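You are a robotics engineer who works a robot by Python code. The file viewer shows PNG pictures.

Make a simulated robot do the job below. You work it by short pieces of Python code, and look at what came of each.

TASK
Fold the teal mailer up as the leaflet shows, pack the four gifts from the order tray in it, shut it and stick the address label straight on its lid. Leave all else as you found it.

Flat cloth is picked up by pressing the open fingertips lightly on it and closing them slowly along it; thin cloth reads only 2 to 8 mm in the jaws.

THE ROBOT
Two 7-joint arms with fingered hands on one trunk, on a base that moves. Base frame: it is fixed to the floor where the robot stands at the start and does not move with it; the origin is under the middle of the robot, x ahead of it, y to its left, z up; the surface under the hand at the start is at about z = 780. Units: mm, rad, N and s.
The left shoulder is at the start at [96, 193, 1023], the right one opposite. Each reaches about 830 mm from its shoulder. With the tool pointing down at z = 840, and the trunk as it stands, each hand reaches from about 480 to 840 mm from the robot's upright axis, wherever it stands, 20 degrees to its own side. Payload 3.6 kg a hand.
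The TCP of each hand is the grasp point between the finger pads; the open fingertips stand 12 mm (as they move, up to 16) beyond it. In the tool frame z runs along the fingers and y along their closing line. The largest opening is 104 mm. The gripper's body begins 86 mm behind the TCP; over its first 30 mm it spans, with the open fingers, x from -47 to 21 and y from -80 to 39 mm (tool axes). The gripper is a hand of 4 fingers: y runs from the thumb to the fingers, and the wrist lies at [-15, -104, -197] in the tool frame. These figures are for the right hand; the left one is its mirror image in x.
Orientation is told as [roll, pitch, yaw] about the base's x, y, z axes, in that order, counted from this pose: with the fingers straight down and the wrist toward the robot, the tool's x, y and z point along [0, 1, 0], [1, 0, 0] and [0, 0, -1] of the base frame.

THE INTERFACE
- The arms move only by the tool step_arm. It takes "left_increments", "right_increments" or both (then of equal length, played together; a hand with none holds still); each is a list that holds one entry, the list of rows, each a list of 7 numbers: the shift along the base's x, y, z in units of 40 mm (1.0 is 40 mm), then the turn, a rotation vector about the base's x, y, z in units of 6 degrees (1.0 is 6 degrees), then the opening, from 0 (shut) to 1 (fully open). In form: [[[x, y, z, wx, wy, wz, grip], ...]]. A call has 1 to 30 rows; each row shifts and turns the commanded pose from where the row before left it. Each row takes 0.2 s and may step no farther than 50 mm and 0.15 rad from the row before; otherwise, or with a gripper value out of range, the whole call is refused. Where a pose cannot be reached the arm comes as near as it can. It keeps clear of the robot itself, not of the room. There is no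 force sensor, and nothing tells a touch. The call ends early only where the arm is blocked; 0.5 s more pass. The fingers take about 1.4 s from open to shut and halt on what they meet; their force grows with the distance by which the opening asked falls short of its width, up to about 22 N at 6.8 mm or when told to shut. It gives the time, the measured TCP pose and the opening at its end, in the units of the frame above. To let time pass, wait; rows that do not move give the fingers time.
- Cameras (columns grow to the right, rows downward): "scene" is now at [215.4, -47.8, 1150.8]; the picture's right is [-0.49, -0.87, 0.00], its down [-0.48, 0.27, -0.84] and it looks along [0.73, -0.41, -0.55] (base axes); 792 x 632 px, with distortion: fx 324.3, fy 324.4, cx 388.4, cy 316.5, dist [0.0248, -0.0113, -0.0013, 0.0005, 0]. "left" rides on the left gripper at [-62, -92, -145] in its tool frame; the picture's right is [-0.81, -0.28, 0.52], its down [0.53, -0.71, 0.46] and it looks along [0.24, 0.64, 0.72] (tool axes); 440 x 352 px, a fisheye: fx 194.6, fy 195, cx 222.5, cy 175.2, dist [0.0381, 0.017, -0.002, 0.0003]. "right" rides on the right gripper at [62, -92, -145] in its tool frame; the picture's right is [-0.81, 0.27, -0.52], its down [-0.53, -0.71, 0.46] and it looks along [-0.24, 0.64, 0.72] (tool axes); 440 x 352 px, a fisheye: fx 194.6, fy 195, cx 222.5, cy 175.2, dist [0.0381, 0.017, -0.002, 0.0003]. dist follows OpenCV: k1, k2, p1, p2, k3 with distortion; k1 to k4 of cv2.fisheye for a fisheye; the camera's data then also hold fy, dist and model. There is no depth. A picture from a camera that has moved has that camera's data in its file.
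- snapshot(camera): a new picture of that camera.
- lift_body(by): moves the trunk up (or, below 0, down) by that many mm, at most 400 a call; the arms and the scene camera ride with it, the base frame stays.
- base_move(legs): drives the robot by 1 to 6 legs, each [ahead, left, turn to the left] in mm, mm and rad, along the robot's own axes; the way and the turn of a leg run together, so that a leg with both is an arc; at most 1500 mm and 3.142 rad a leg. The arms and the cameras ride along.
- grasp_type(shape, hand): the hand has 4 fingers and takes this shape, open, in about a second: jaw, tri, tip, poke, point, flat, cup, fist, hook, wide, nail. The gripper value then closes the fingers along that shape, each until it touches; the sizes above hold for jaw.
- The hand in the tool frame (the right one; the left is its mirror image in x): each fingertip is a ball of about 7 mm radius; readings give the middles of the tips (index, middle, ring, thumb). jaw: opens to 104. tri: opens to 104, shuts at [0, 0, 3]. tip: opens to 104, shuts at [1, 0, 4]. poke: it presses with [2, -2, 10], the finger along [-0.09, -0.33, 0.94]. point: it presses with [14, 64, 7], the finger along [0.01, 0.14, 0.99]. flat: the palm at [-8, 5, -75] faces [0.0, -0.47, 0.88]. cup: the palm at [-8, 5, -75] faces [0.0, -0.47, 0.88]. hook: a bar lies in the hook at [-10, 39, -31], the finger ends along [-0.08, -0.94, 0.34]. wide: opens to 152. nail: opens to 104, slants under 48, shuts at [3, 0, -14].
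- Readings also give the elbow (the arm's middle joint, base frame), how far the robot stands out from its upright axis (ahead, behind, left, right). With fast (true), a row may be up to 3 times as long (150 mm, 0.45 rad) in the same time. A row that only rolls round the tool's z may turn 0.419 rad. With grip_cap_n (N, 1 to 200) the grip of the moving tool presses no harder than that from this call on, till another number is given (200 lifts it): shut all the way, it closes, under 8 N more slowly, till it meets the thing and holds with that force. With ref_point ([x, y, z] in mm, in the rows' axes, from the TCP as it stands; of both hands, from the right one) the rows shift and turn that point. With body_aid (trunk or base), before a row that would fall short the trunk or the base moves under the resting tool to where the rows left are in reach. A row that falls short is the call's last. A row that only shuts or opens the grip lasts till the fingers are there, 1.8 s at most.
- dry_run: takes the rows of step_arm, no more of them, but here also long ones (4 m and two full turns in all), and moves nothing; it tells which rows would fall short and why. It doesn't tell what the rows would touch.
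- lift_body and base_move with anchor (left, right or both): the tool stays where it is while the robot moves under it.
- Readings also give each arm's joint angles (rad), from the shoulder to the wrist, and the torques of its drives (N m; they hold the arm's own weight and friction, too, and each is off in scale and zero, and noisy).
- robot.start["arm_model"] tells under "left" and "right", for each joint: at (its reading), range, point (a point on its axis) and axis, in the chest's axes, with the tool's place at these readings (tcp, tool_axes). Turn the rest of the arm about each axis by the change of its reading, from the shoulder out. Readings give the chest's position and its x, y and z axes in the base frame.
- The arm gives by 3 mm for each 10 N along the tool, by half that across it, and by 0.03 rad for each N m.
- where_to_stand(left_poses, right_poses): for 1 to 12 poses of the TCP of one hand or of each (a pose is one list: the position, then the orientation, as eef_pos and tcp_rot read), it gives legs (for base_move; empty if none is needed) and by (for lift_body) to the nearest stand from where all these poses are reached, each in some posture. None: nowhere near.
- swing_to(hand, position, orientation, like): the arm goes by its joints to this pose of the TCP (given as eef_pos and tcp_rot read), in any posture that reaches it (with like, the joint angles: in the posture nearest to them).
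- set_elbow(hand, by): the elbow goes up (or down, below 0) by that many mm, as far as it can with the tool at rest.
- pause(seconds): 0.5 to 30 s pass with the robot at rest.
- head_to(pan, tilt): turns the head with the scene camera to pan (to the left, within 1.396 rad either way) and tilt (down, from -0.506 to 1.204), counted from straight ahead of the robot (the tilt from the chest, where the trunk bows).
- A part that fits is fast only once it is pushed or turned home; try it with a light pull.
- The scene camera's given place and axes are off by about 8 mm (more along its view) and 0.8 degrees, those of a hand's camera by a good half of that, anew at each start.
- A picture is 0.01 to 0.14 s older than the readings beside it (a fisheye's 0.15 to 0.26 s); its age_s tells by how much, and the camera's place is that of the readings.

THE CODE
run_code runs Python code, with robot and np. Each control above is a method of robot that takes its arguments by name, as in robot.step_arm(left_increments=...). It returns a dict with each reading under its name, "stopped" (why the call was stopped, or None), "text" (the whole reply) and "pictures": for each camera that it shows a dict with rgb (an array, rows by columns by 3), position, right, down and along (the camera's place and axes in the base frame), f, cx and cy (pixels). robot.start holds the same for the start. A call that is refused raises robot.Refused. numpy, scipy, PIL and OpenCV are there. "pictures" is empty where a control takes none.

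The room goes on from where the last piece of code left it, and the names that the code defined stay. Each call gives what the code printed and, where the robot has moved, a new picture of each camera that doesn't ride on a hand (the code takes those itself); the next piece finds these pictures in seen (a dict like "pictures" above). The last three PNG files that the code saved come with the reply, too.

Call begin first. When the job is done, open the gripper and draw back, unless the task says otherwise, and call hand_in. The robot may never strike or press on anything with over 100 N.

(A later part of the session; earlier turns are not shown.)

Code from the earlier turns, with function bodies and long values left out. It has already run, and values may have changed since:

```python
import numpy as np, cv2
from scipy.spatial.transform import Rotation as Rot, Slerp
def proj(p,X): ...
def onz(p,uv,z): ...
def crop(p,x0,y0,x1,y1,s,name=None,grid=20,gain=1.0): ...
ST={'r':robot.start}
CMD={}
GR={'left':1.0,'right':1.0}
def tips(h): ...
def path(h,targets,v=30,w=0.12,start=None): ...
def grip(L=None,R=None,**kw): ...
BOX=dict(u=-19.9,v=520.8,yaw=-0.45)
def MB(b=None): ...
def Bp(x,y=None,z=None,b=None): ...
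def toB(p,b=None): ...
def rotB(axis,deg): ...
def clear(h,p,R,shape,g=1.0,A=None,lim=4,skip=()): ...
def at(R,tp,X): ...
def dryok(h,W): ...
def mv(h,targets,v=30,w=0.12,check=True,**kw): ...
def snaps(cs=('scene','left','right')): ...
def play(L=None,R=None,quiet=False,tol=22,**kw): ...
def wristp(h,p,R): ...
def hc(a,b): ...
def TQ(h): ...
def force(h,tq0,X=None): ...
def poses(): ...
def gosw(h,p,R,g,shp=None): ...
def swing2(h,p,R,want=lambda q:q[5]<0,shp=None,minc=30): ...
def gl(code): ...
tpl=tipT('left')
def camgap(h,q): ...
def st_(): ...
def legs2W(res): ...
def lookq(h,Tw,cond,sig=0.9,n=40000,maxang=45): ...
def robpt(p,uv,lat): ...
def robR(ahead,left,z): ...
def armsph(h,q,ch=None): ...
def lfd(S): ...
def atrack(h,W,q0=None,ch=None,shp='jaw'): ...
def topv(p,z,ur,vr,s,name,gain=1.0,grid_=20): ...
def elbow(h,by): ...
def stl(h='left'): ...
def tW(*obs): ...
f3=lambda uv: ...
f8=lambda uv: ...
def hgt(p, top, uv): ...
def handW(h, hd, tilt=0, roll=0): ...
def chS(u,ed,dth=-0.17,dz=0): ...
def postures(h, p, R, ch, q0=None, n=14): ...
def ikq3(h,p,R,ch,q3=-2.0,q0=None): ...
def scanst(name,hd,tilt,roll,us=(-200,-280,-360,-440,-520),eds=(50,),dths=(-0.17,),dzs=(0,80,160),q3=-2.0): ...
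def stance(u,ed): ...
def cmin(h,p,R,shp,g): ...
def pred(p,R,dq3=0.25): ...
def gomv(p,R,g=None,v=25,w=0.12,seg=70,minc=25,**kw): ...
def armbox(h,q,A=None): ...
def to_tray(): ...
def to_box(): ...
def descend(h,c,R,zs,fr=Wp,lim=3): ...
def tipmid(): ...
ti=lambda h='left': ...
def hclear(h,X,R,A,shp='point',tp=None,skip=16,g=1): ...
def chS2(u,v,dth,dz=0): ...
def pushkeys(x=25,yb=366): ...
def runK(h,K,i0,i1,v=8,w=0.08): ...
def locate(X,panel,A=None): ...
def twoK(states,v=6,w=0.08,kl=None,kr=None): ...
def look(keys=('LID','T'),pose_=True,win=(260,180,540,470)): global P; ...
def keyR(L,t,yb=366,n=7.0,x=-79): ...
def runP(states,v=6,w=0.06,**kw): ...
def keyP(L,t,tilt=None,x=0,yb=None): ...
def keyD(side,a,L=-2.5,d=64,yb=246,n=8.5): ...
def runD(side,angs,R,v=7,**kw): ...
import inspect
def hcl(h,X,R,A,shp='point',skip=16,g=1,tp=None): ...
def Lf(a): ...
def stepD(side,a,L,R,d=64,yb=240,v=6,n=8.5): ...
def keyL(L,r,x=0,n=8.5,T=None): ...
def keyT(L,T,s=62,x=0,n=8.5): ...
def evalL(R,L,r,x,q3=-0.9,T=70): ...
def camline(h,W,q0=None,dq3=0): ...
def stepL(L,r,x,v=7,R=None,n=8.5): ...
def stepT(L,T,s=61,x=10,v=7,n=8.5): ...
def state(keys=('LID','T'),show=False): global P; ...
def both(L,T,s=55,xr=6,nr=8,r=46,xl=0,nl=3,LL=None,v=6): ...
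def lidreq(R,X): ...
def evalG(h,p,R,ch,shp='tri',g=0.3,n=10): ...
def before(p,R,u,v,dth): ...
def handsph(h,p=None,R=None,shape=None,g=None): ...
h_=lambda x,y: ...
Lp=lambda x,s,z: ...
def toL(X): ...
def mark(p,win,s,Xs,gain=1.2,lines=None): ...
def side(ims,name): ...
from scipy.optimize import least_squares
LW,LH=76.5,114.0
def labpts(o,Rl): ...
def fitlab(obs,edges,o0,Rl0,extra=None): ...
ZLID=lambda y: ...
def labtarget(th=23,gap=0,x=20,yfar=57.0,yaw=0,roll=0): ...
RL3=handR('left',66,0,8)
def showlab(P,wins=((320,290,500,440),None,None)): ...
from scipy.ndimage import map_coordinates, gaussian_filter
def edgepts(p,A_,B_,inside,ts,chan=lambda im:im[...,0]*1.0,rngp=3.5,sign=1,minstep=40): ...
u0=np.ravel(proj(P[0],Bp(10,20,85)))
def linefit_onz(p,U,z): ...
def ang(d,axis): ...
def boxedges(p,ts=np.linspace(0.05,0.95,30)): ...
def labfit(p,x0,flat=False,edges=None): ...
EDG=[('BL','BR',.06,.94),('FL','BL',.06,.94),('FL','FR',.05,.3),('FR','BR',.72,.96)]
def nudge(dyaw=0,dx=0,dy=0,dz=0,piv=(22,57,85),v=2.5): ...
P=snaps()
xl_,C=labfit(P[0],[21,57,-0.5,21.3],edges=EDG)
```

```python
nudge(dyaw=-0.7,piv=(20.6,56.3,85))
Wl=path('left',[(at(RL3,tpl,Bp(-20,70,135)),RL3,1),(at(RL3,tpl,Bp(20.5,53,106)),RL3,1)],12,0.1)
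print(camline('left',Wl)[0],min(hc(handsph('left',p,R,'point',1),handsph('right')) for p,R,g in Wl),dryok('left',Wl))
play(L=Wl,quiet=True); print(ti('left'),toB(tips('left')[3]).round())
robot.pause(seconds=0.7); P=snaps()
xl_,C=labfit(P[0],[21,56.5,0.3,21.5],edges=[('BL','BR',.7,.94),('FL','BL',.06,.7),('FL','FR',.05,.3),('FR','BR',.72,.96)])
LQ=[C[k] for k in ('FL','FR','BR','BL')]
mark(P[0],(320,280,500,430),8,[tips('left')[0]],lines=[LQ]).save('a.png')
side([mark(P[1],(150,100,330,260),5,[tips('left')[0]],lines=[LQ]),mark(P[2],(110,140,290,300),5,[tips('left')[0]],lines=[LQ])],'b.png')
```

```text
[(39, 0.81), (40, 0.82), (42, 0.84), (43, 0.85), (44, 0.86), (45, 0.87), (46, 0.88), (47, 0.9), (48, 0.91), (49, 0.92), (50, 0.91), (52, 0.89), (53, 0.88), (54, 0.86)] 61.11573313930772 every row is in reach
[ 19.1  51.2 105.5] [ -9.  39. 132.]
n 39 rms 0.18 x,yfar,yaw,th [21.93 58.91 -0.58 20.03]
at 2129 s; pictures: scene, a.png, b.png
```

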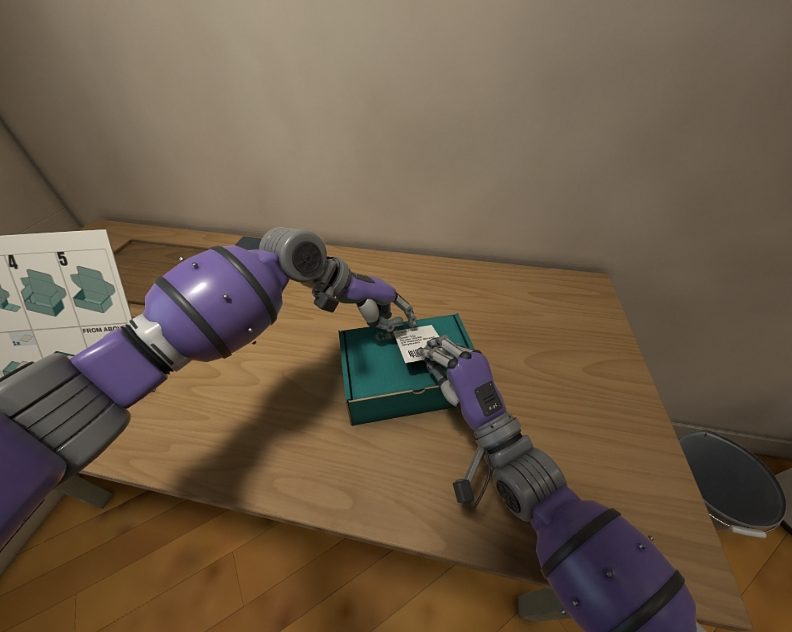

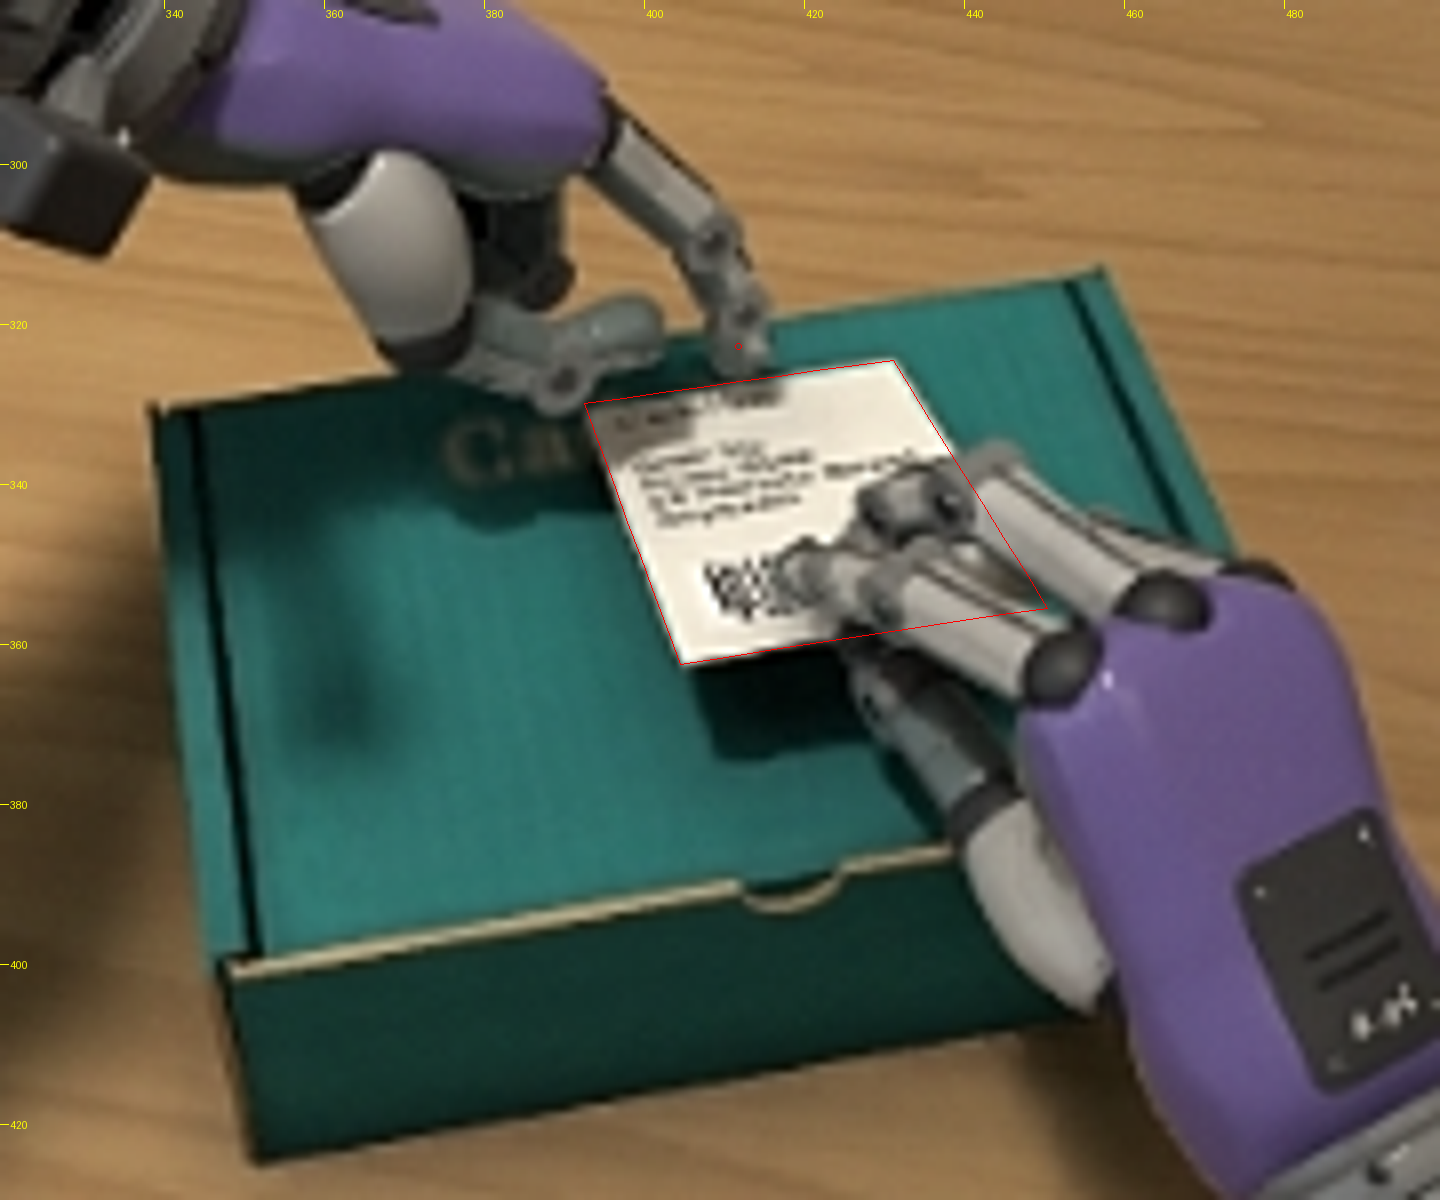

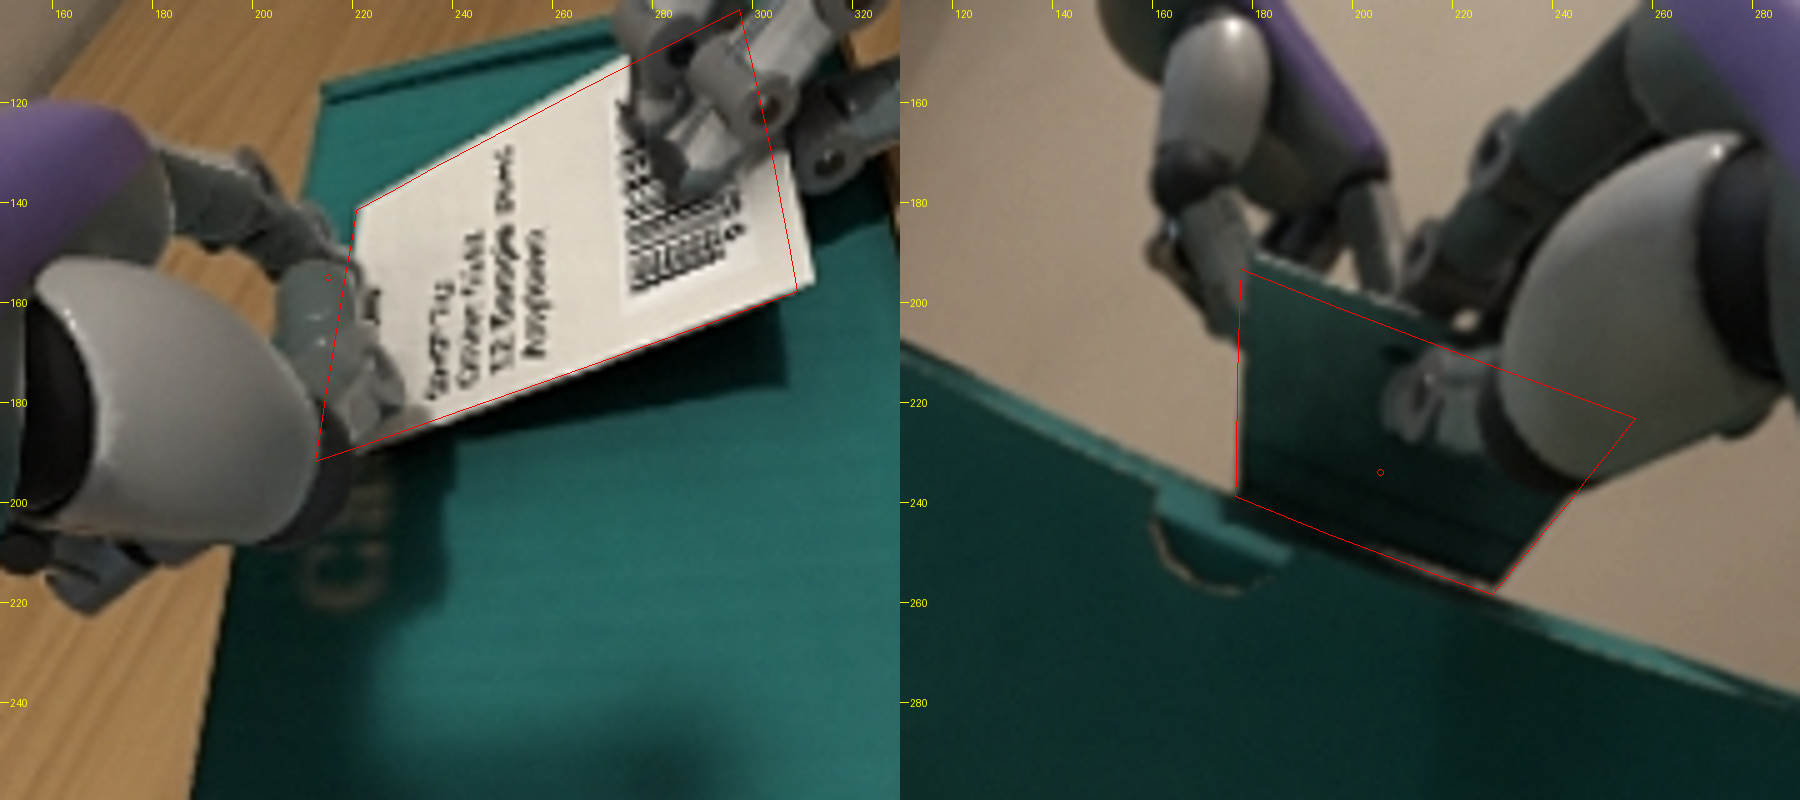

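```python
mv('left',[(at(RL3,tpl,Bp(22,50,102)),RL3,1)],v=3,quiet=True); tqL=TQ('left'); print(ti('left'))
for z in (98,95,92):
    mv('left',[(at(RL3,tpl,Bp(22,50,z)),RL3,1)],v=2,quiet=True,check=False); print(z,ti('left'),force('left',tqL,tips('left')[0]))
robot.pause(seconds=0.7); P=snaps()
ED2=[('BL','BR',.72,.94),('FL','BL',.06,.65),('FL','FR',.05,.3),('FR','BR',.72,.96)]
xl_,C=labfit(P[0],[21,56.5,0.,21.5],edges=ED2)
LQ=[C[k] for k in ('FL','FR','BR','BL')]
mark(P[0],(320,280,500,430),8,[tips('left')[0]],lines=[LQ]).save('a.png')
side([mark(P[1],(150,100,330,260),5,[tips('left')[0]],lines=[LQ]),mark(P[2],(110,140,290,300),5,[tips('left')[0]],lines=[LQ])],'b.png')
```

```text
[ 20.6  49.  102.9]
98 [20.  48.5 99.4] [ 2.2  1.3 -1.1]
95 [20.5 49.9 95.6] [ 0.1 -0.2 -0.7]
92 [21.4 51.4 92.2] [ 0.5 -0.7 -3. ]
n 38 rms 0.1 x,yfar,yaw,th [21.61 56.87 -0.5  21.37]
at 2132 s; pictures: scene, a.png, b.png
```

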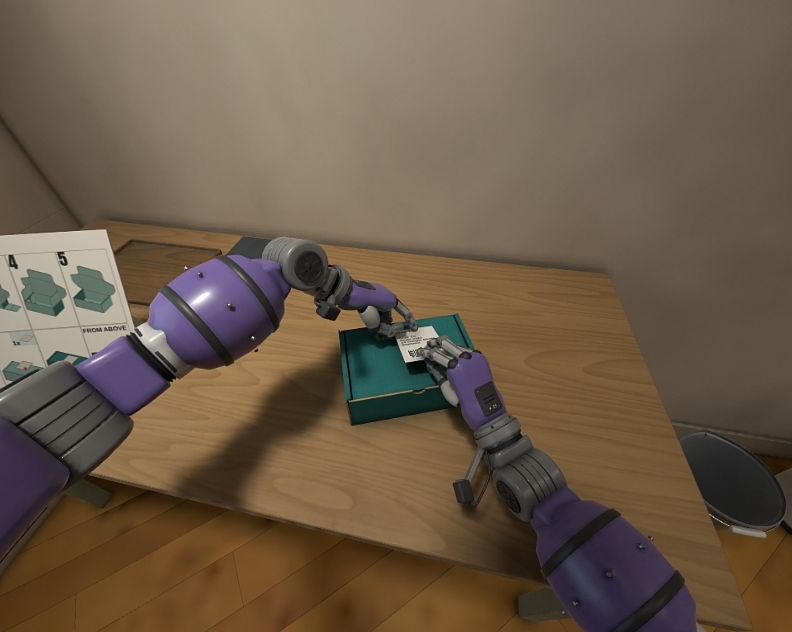

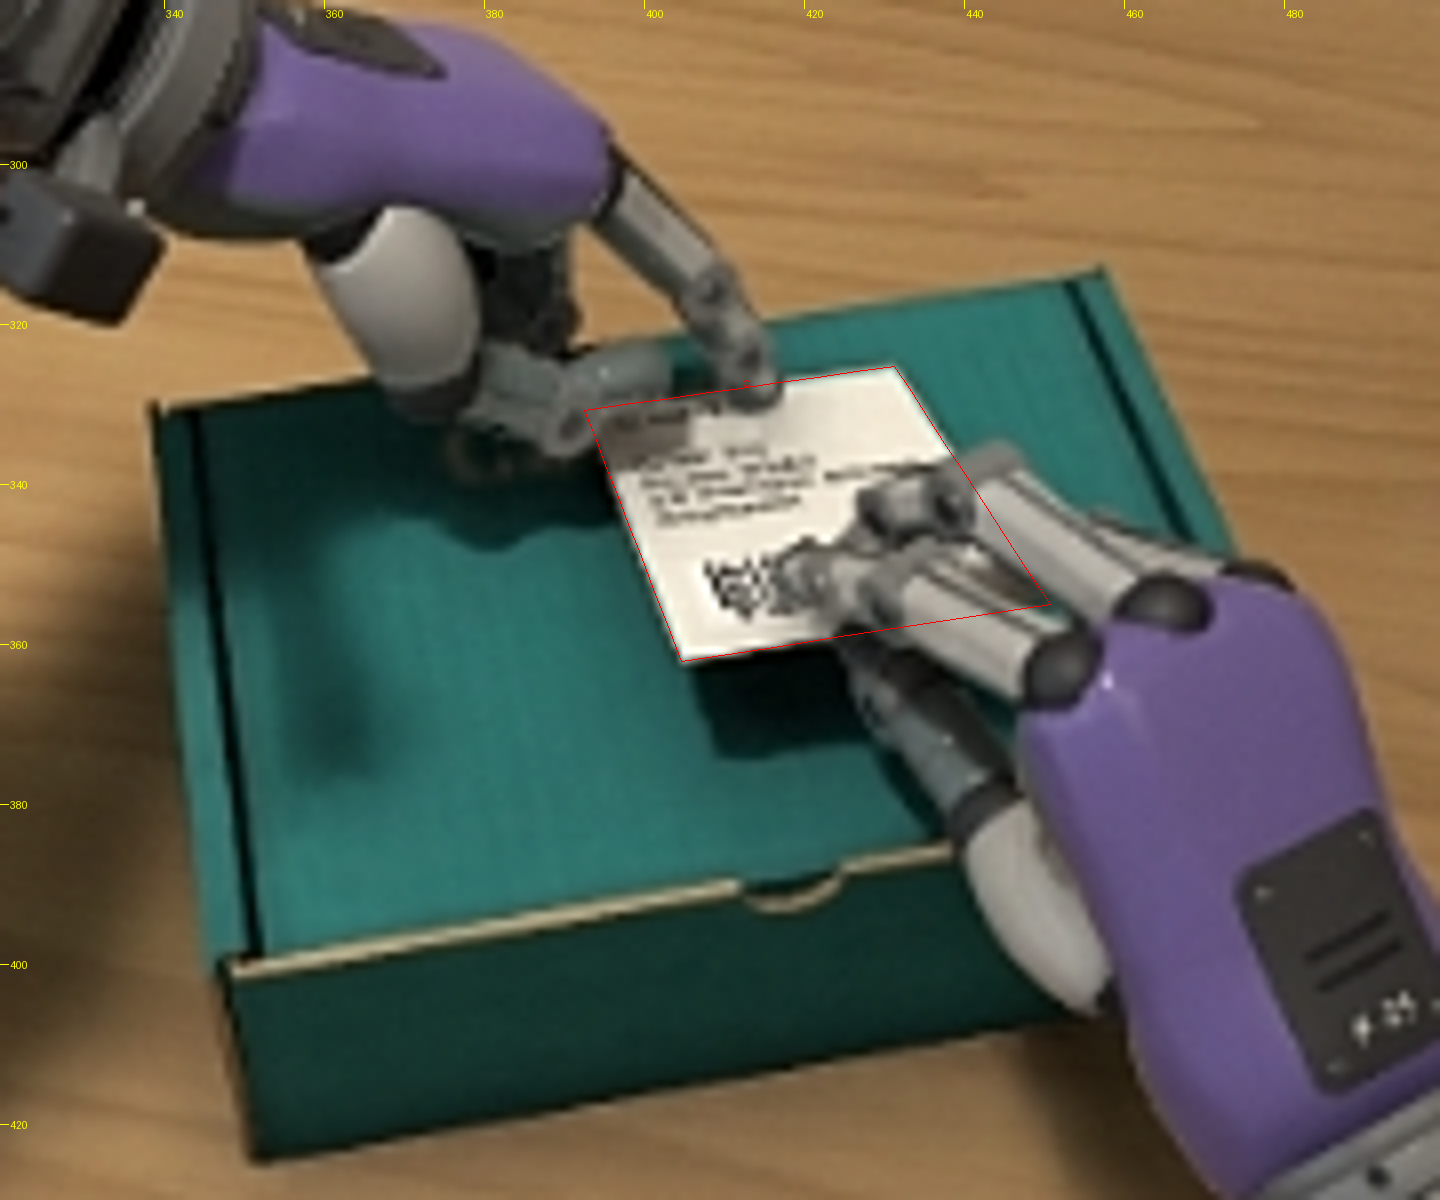

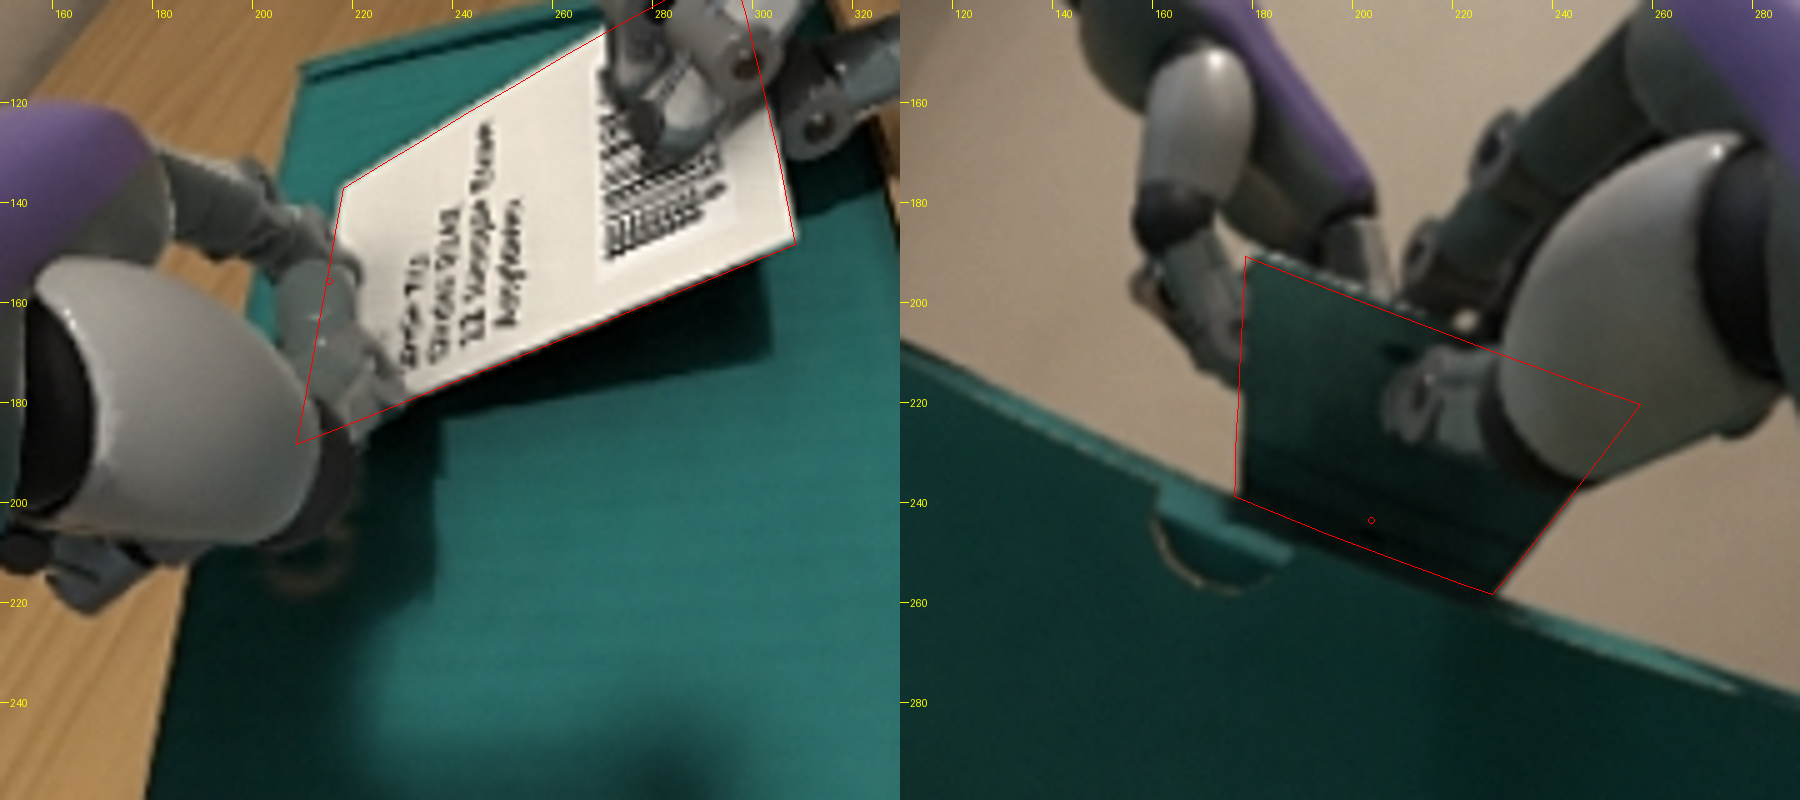

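```python
mv('left',[(at(RL3,tpl,Bp(22,48,88.5)),RL3,1)],v=2,quiet=True,check=False); print(ti('left'),force('left',tqL,tips('left')[0]))
grip(R=0.10,quiet=True); print(ST['r']['right_width'],toB(tips('right')).round(1))
robot.pause(seconds=0.7); P=snaps(); print(ti('left'))
xl_,C=labfit(P[0],[21.5,56.8,-0.5,19.5],edges=ED2)
LQ=[C[k] for k in ('FL','FR','BR','BL')]
mark(P[0],(320,280,500,430),8,[tips('left')[0]],lines=[LQ]).save('a.png')
side([mark(P[1],(150,90,330,250),5,[tips('left')[0]],lines=[LQ]),mark(P[2],(110,140,290,300),5,[tips('left')[0]],lines=[LQ])],'b.png')
```

```text
[23.  49.3 93.1] [ 0.6 -2.2 -6.4]
11.4 [[ 10.8 -32.2 134.4]
 [ 27.8 -24.9 131.9]
 [ 69.5 -85.4 137. ]
 [ 21.3 -38.  109.1]]
[21.8 49.  92.8]
n 38 rms 0.09 x,yfar,yaw,th [21.61 56.27 -0.72 18.93]
at 2136 s; pictures: scene, a.png, b.png
```

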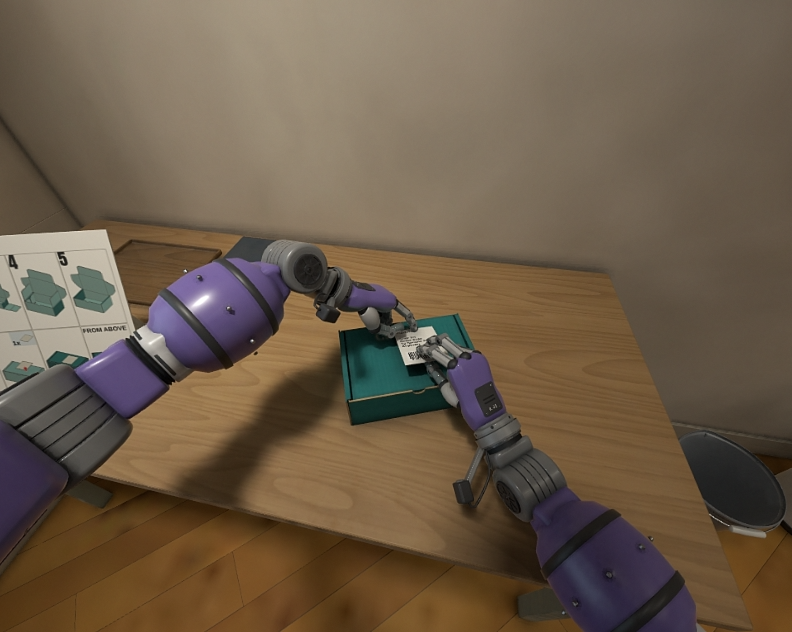

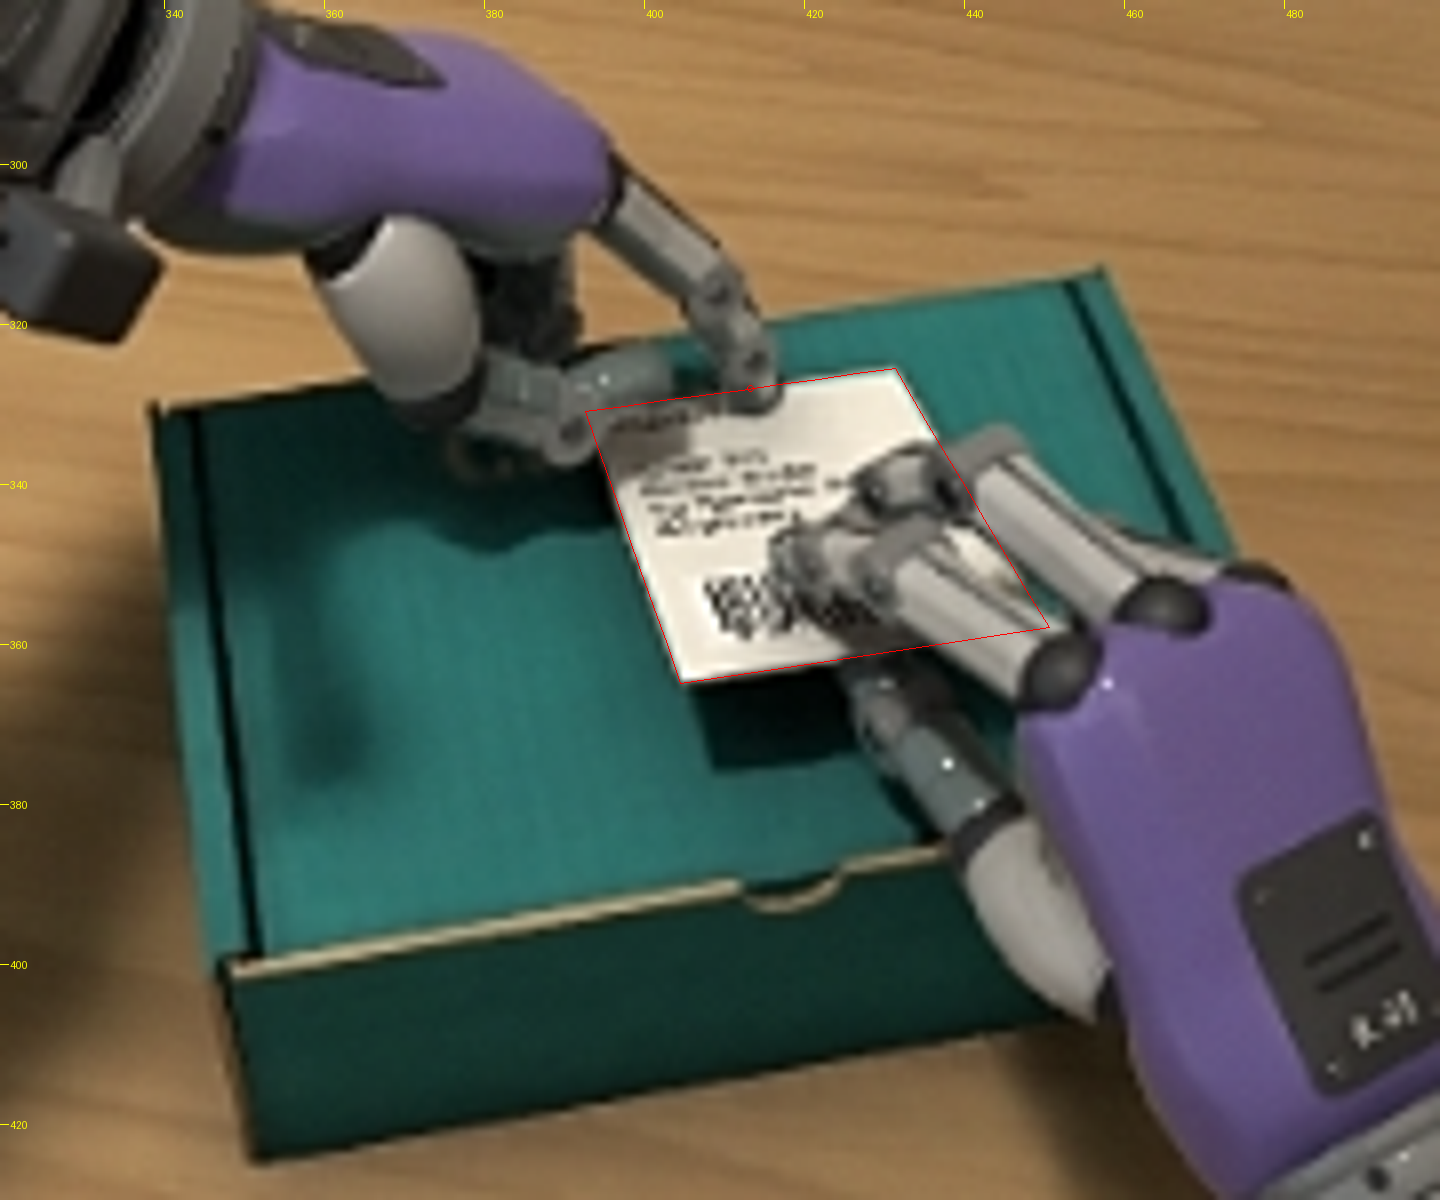

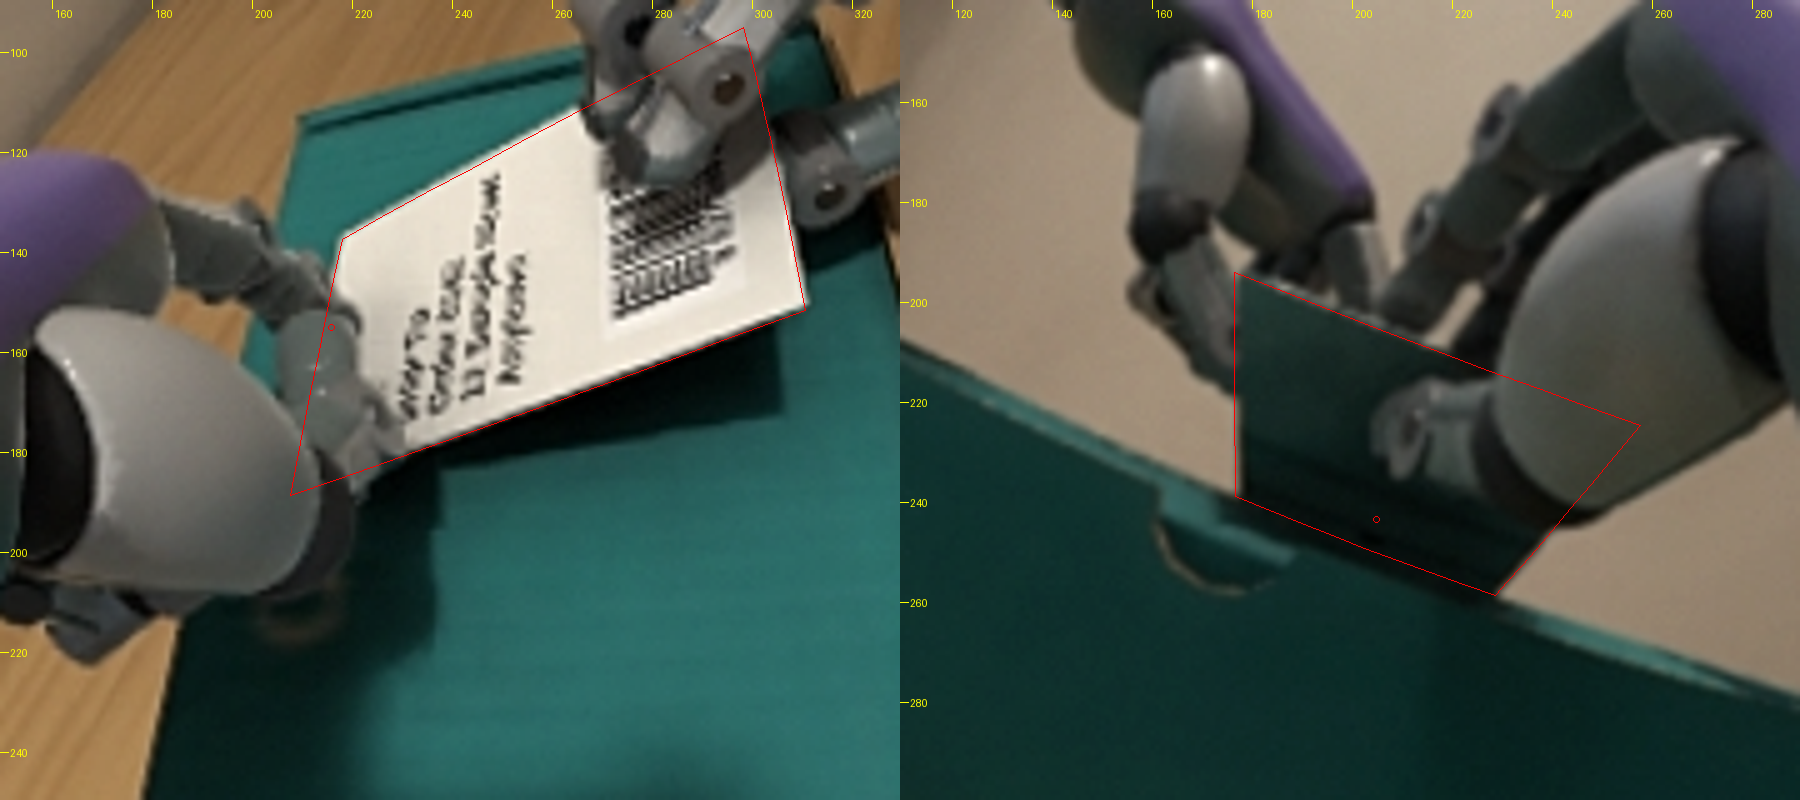

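```python
p0,R0r=CMD['right']; th_=tips('right')[3]
def poseT(dp,dy,dz,dx=0):
    Rr=rotB([1,0,0],-dp); return th_+Rr@(p0-th_)+MB()@[dx,dy,dz],Rr@R0r
for dp,dy,dz in [(0,0,0),(6,-2,-8),(10,-4,-12),(10,-20,-12),(10,-35,-8),(10,-60,0)]:
    p,R=poseT(dp,dy,dz); print(dp,dy,dz,toB(wristp('right',p,R)).round(),{k:round(v[1]) for k,v in clear('right',p,R,'jaw',0.1,lim=25).items()})
print(toB(wristp('right',*poseT(10,0,0))).round())
```

```text
0 0 0 [ 107. -241.   83.] {'F': 10, 'LID': 14, 'T': 14}
6 -2 -8 [ 107. -244.   97.] {'F': 6, 'LID': 8, 'T': 9}
10 -4 -12 [ 107. -246.  107.] {'F': 5, 'LID': 6, 'T': 7}
10 -20 -12 [ 107. -262.  107.] {'F': 3, 'LID': 7, 'T': 7}
10 -35 -8 [ 107. -277.  111.] {'F': 9, 'LID': 13, 'T': 13}
10 -60 0 [ 107. -302.  119.] {}
[ 107. -242.  119.]
at 2136 s; pictures: none, as the robot has not moved
```

```python
mv('right',[(*poseT(8,-2,-6,0.7),0.1)],v=4,w=0.03,quiet=True); print(toB(tips('right')[3]).round(1),ti('left'))
robot.pause(seconds=0.5); P=snaps(); xl_,C=labfit(P[0],[21.5,56.5,-0.6,15.5],edges=ED2)
assert abs(xl_[2])<1.5
mv('right',[(*poseT(8,-32,-5,1.0),0.1)],v=2.5,quiet=True); print(toB(tips('right')[3]).round(1),ti('left'))
mv('right',[(*poseT(8,-70,15,5),0.1)],v=8,quiet=True)
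robot.pause(seconds=0.7); P=snaps(); print(ti('left'),force('left',tqL,tips('left')[0]))
xl_,C=labfit(P[0],[21.5,56.5,-0.6],flat=True,edges=[('BL','BR',.72,.94),('FL','BL',.06,.65),('FL','FR',.05,.5),('FR','BR',.5,.96)])
LQ=[C[k] for k in ('FL','FR','BR','BL')]
mark(P[0],(320,280,500,430),8,[tips('left')[0]],lines=[LQ]).save('a.png')
side([mark(P[1],(150,90,330,250),5,[tips('left')[0]],lines=[LQ]),mark(P[2],(110,140,290,300),5,[tips('left')[0]],lines=[LQ])],'b.png')
```

```text
[ 22.1 -39.1 104.8] [23.  47.9 93.7]
n 37 rms 0.08 x,yfar,yaw,th [21.56 56.17 -0.68 14.95]
[ 20.8 -67.5 106.8] [20.1 48.  92.1]
[20.1 45.2 90.7] [ 2.1  0.8 -3.8]
n 48 rms 0.12 x,yfar,yaw,th [19.72 53.21 -0.67]
at 2143 s; pictures: scene, a.png, b.png
```

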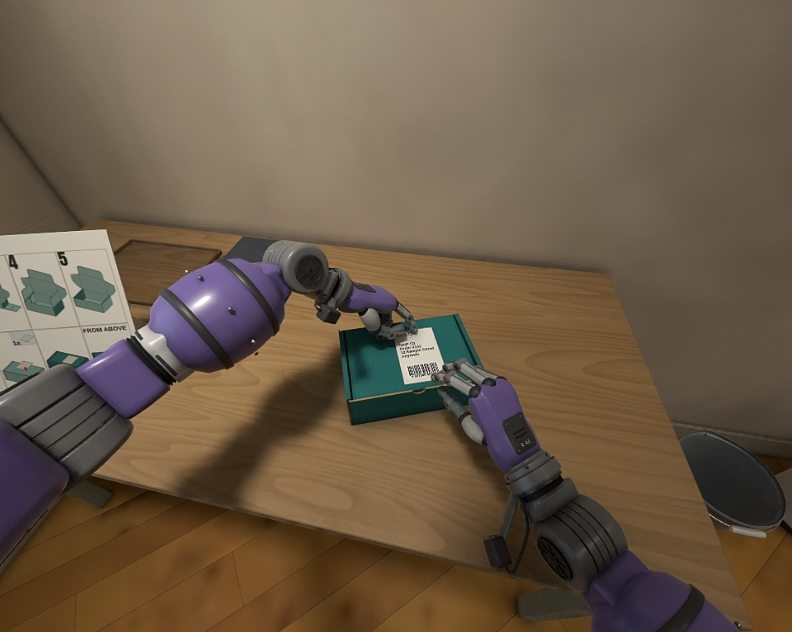

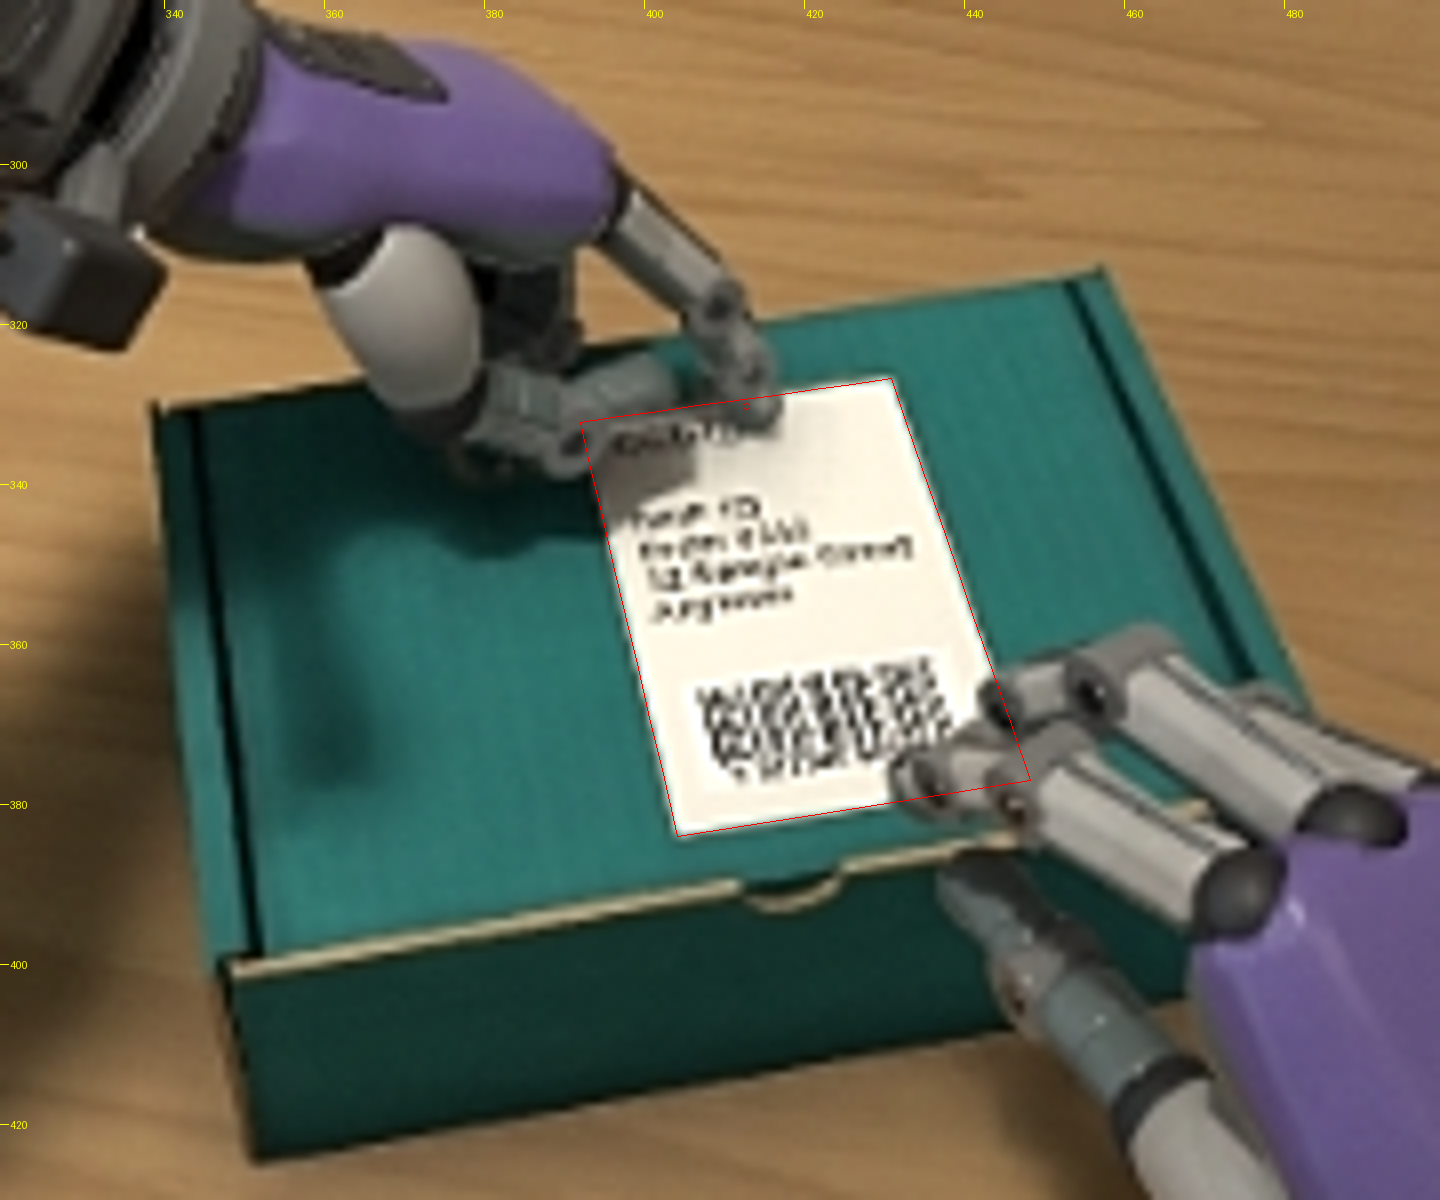

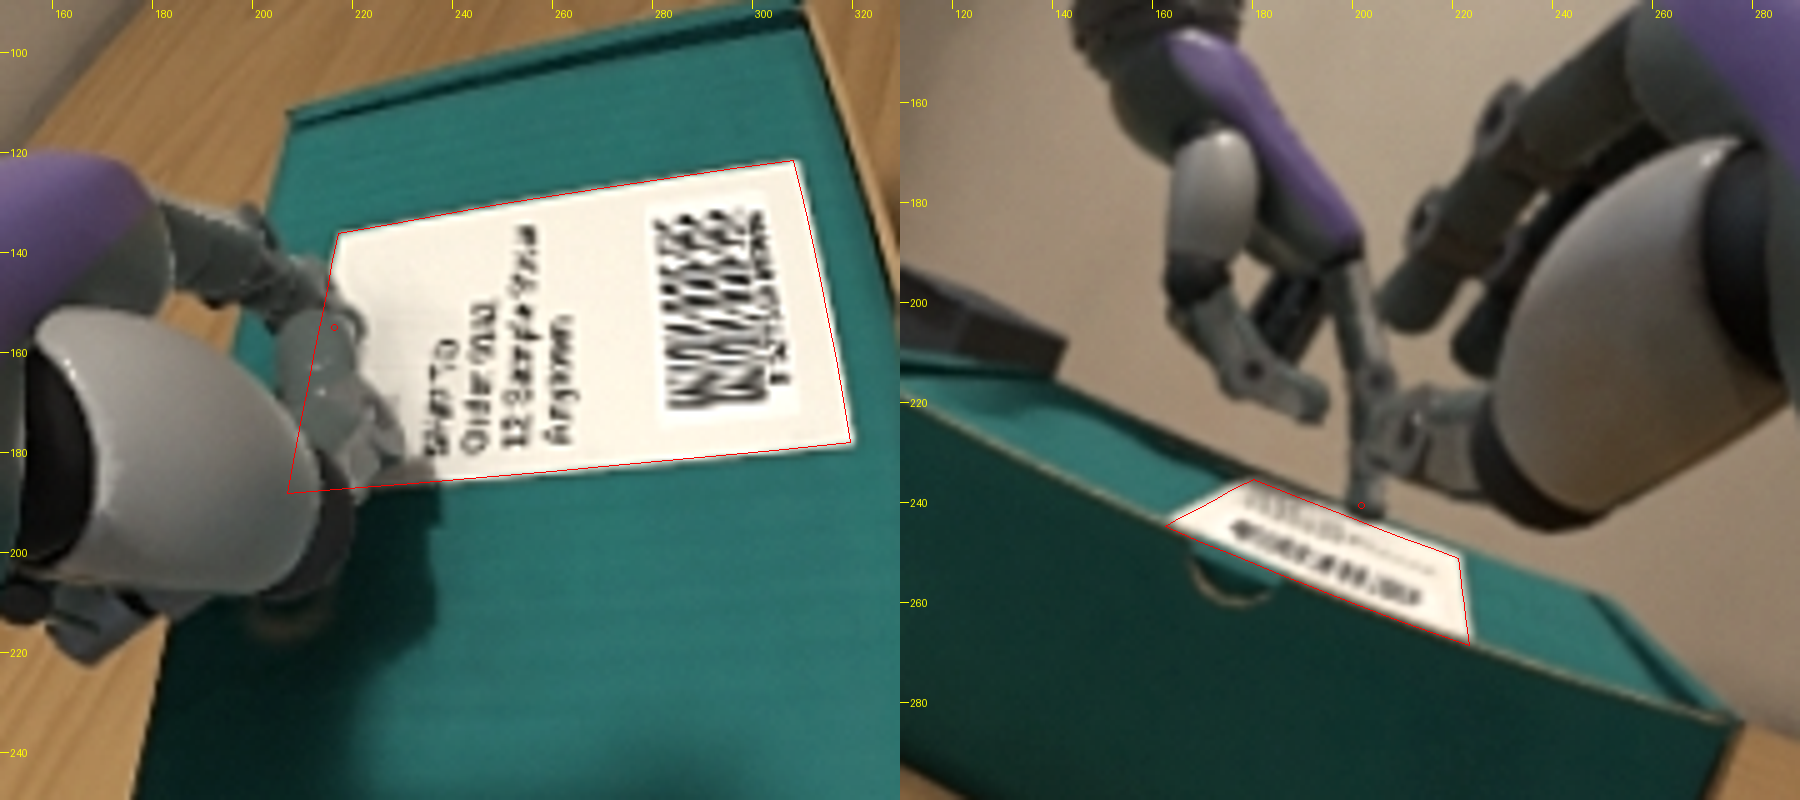

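```python
p,R=CMD['right']; mv('right',[(p+MB()@[70,-20,40],R,0.1)],v=15,quiet=True)
EDF=[('BL','BR',.72,.94),('FL','BL',.06,.65),('FL','FR',.05,.95),('FR','BR',.05,.96)]
mv('left',[(at(RL3,tpl,Bp(22,52,88.5)),RL3,1)],v=1.5,quiet=True,check=False); print(ti('left'),force('left',tqL,tips('left')[0]))
robot.pause(seconds=0.5); P=snaps(); xl_,C=labfit(P[0],[19.7,54.5,-0.6],flat=True,edges=EDF); print(boxedges(P[0]))
```

```text
[22.4 46.8 90.2] [ 2.3  2.5 -5.5]
n 69 rms 0.12 x,yfar,yaw,th [19.64 53.11 -0.65]
{'back': (18, [14.8, 77.6], np.float64(0.19), np.float64(0.3)), 'left': (30, [-119.4, -0.0], np.float64(-0.28), np.float64(0.21)), 'right': (30, [119.4, -0.0], np.float64(-0.09), np.float64(0.08)), 'frontbot': (20, [-15.2, -75.4], np.float64(-0.11), np.float64(0.24))}
at 2146 s; pictures: scene
```

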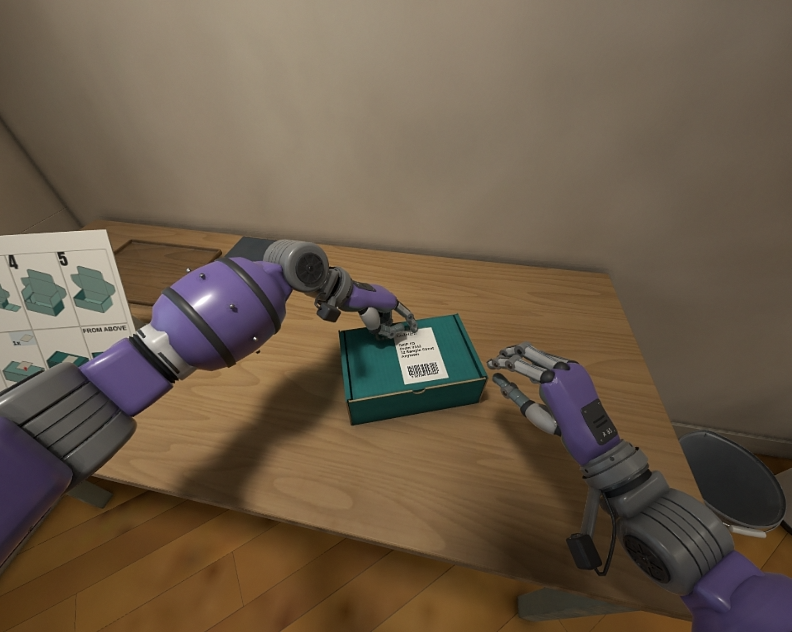

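```python
zc=lambda y:90.3-(46-y)*np.tan(np.radians(2.2))
mv('left',[(at(RL3,tpl,Bp(22,49,88.5)),RL3,1),(at(RL3,tpl,Bp(22,49,82.5)),RL3,1)],v=2.5,quiet=True,check=False); robot.pause(seconds=1.5); print('far',ti('left'),force('left',tqL,tips('left')[0]))
mv('left',[(at(RL3,tpl,Bp(22,49,102)),RL3,1)],v=5,quiet=True,check=False)
def pressat(x,y,depth=9.5,hold=2.0):
    x+=1; y+=2
    mv('left',[(at(RL3,tpl,Bp(x,y,zc(y)+10)),RL3,1)],v=12,quiet=True)
    mv('left',[(at(RL3,tpl,Bp(x,y,zc(y)+1)),RL3,1)],v=4,quiet=True,check=False); t0=TQ('left')
    mv('left',[(at(RL3,tpl,Bp(x,y,zc(y)-depth)),RL3,1)],v=3,quiet=True,check=False); robot.pause(seconds=hold); print((x,y),ti('left'),force('left',t0,tips('left')[0]))
    mv('left',[(at(RL3,tpl,Bp(x,y,zc(y)+10)),RL3,1)],v=6,quiet=True,check=False)
for x,y in [(20,-4),(20,-48),(-7,-49),(46,-49),(46,-4),(46,41),(-6,41),(-6,-4)]: pressat(x,y)
mv('left',[(at(RL3,tpl,Bp(-30,-4,130)),RL3,1),(at(RL3,tpl,Bp(-140,20,160)),RL3,1)],v=20,quiet=True)
robot.pause(seconds=0.7); P=snaps()
EDA=[('BL','BR',.55,.94),('FL','BL',.06,.75),('FL','FR',.05,.95),('FR','BR',.05,.96)]
xl_,C=labfit(P[0],[19.7,53.2,-0.6],flat=True,edges=EDA); print(boxedges(P[0]))
crop(P[0],320,290,500,440,8,'a.png',gain=1.2)
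```

```text
far [21.9 49.5 91.2] [ 2.4 -0.7 -9.6]
(21, -2) [23.5 -3.1 89.9] [  4.5   1.4 -12.1]
(21, -46) [ 21.3 -45.9  87.3] [ 2.2 -0.4 -9.6]
(-6, -47) [ -4.8 -48.8  87.5] [  4.2   1.1 -12.2]
(47, -47) [ 49.4 -47.2  88. ] [  2.8   0.6 -11.8]
(47, -2) [47.8 -3.5 90.3] [ 0.9 -1.3 -8. ]
(47, 43) [48.3 41.9 90.9] [  2.1   0.4 -10.3]
(-5, 43) [-5.2 42.2 90.6] [ 2.  -0.7 -9.6]
(-5, -2) [-5.  -3.7 87.8] [  3.    0.5 -10.8]
n 75 rms 0.16 x,yfar,yaw,th [19.96 53.28 -0.65]
{'back': (30, [-0.0, 78.0], np.float64(-0.08), np.float64(0.18)), 'left': (30, [-119.0, -0.0], np.float64(-0.16), np.float64(0.15)), 'right': (30, [119.8, 0.1], np.float64(-0.12), np.float64(0.1)), 'frontbot': (11, [-41.2, -75.2], np.float64(0.02), np.float64(0.23))}
at 2207 s; pictures: scene, a.png
```

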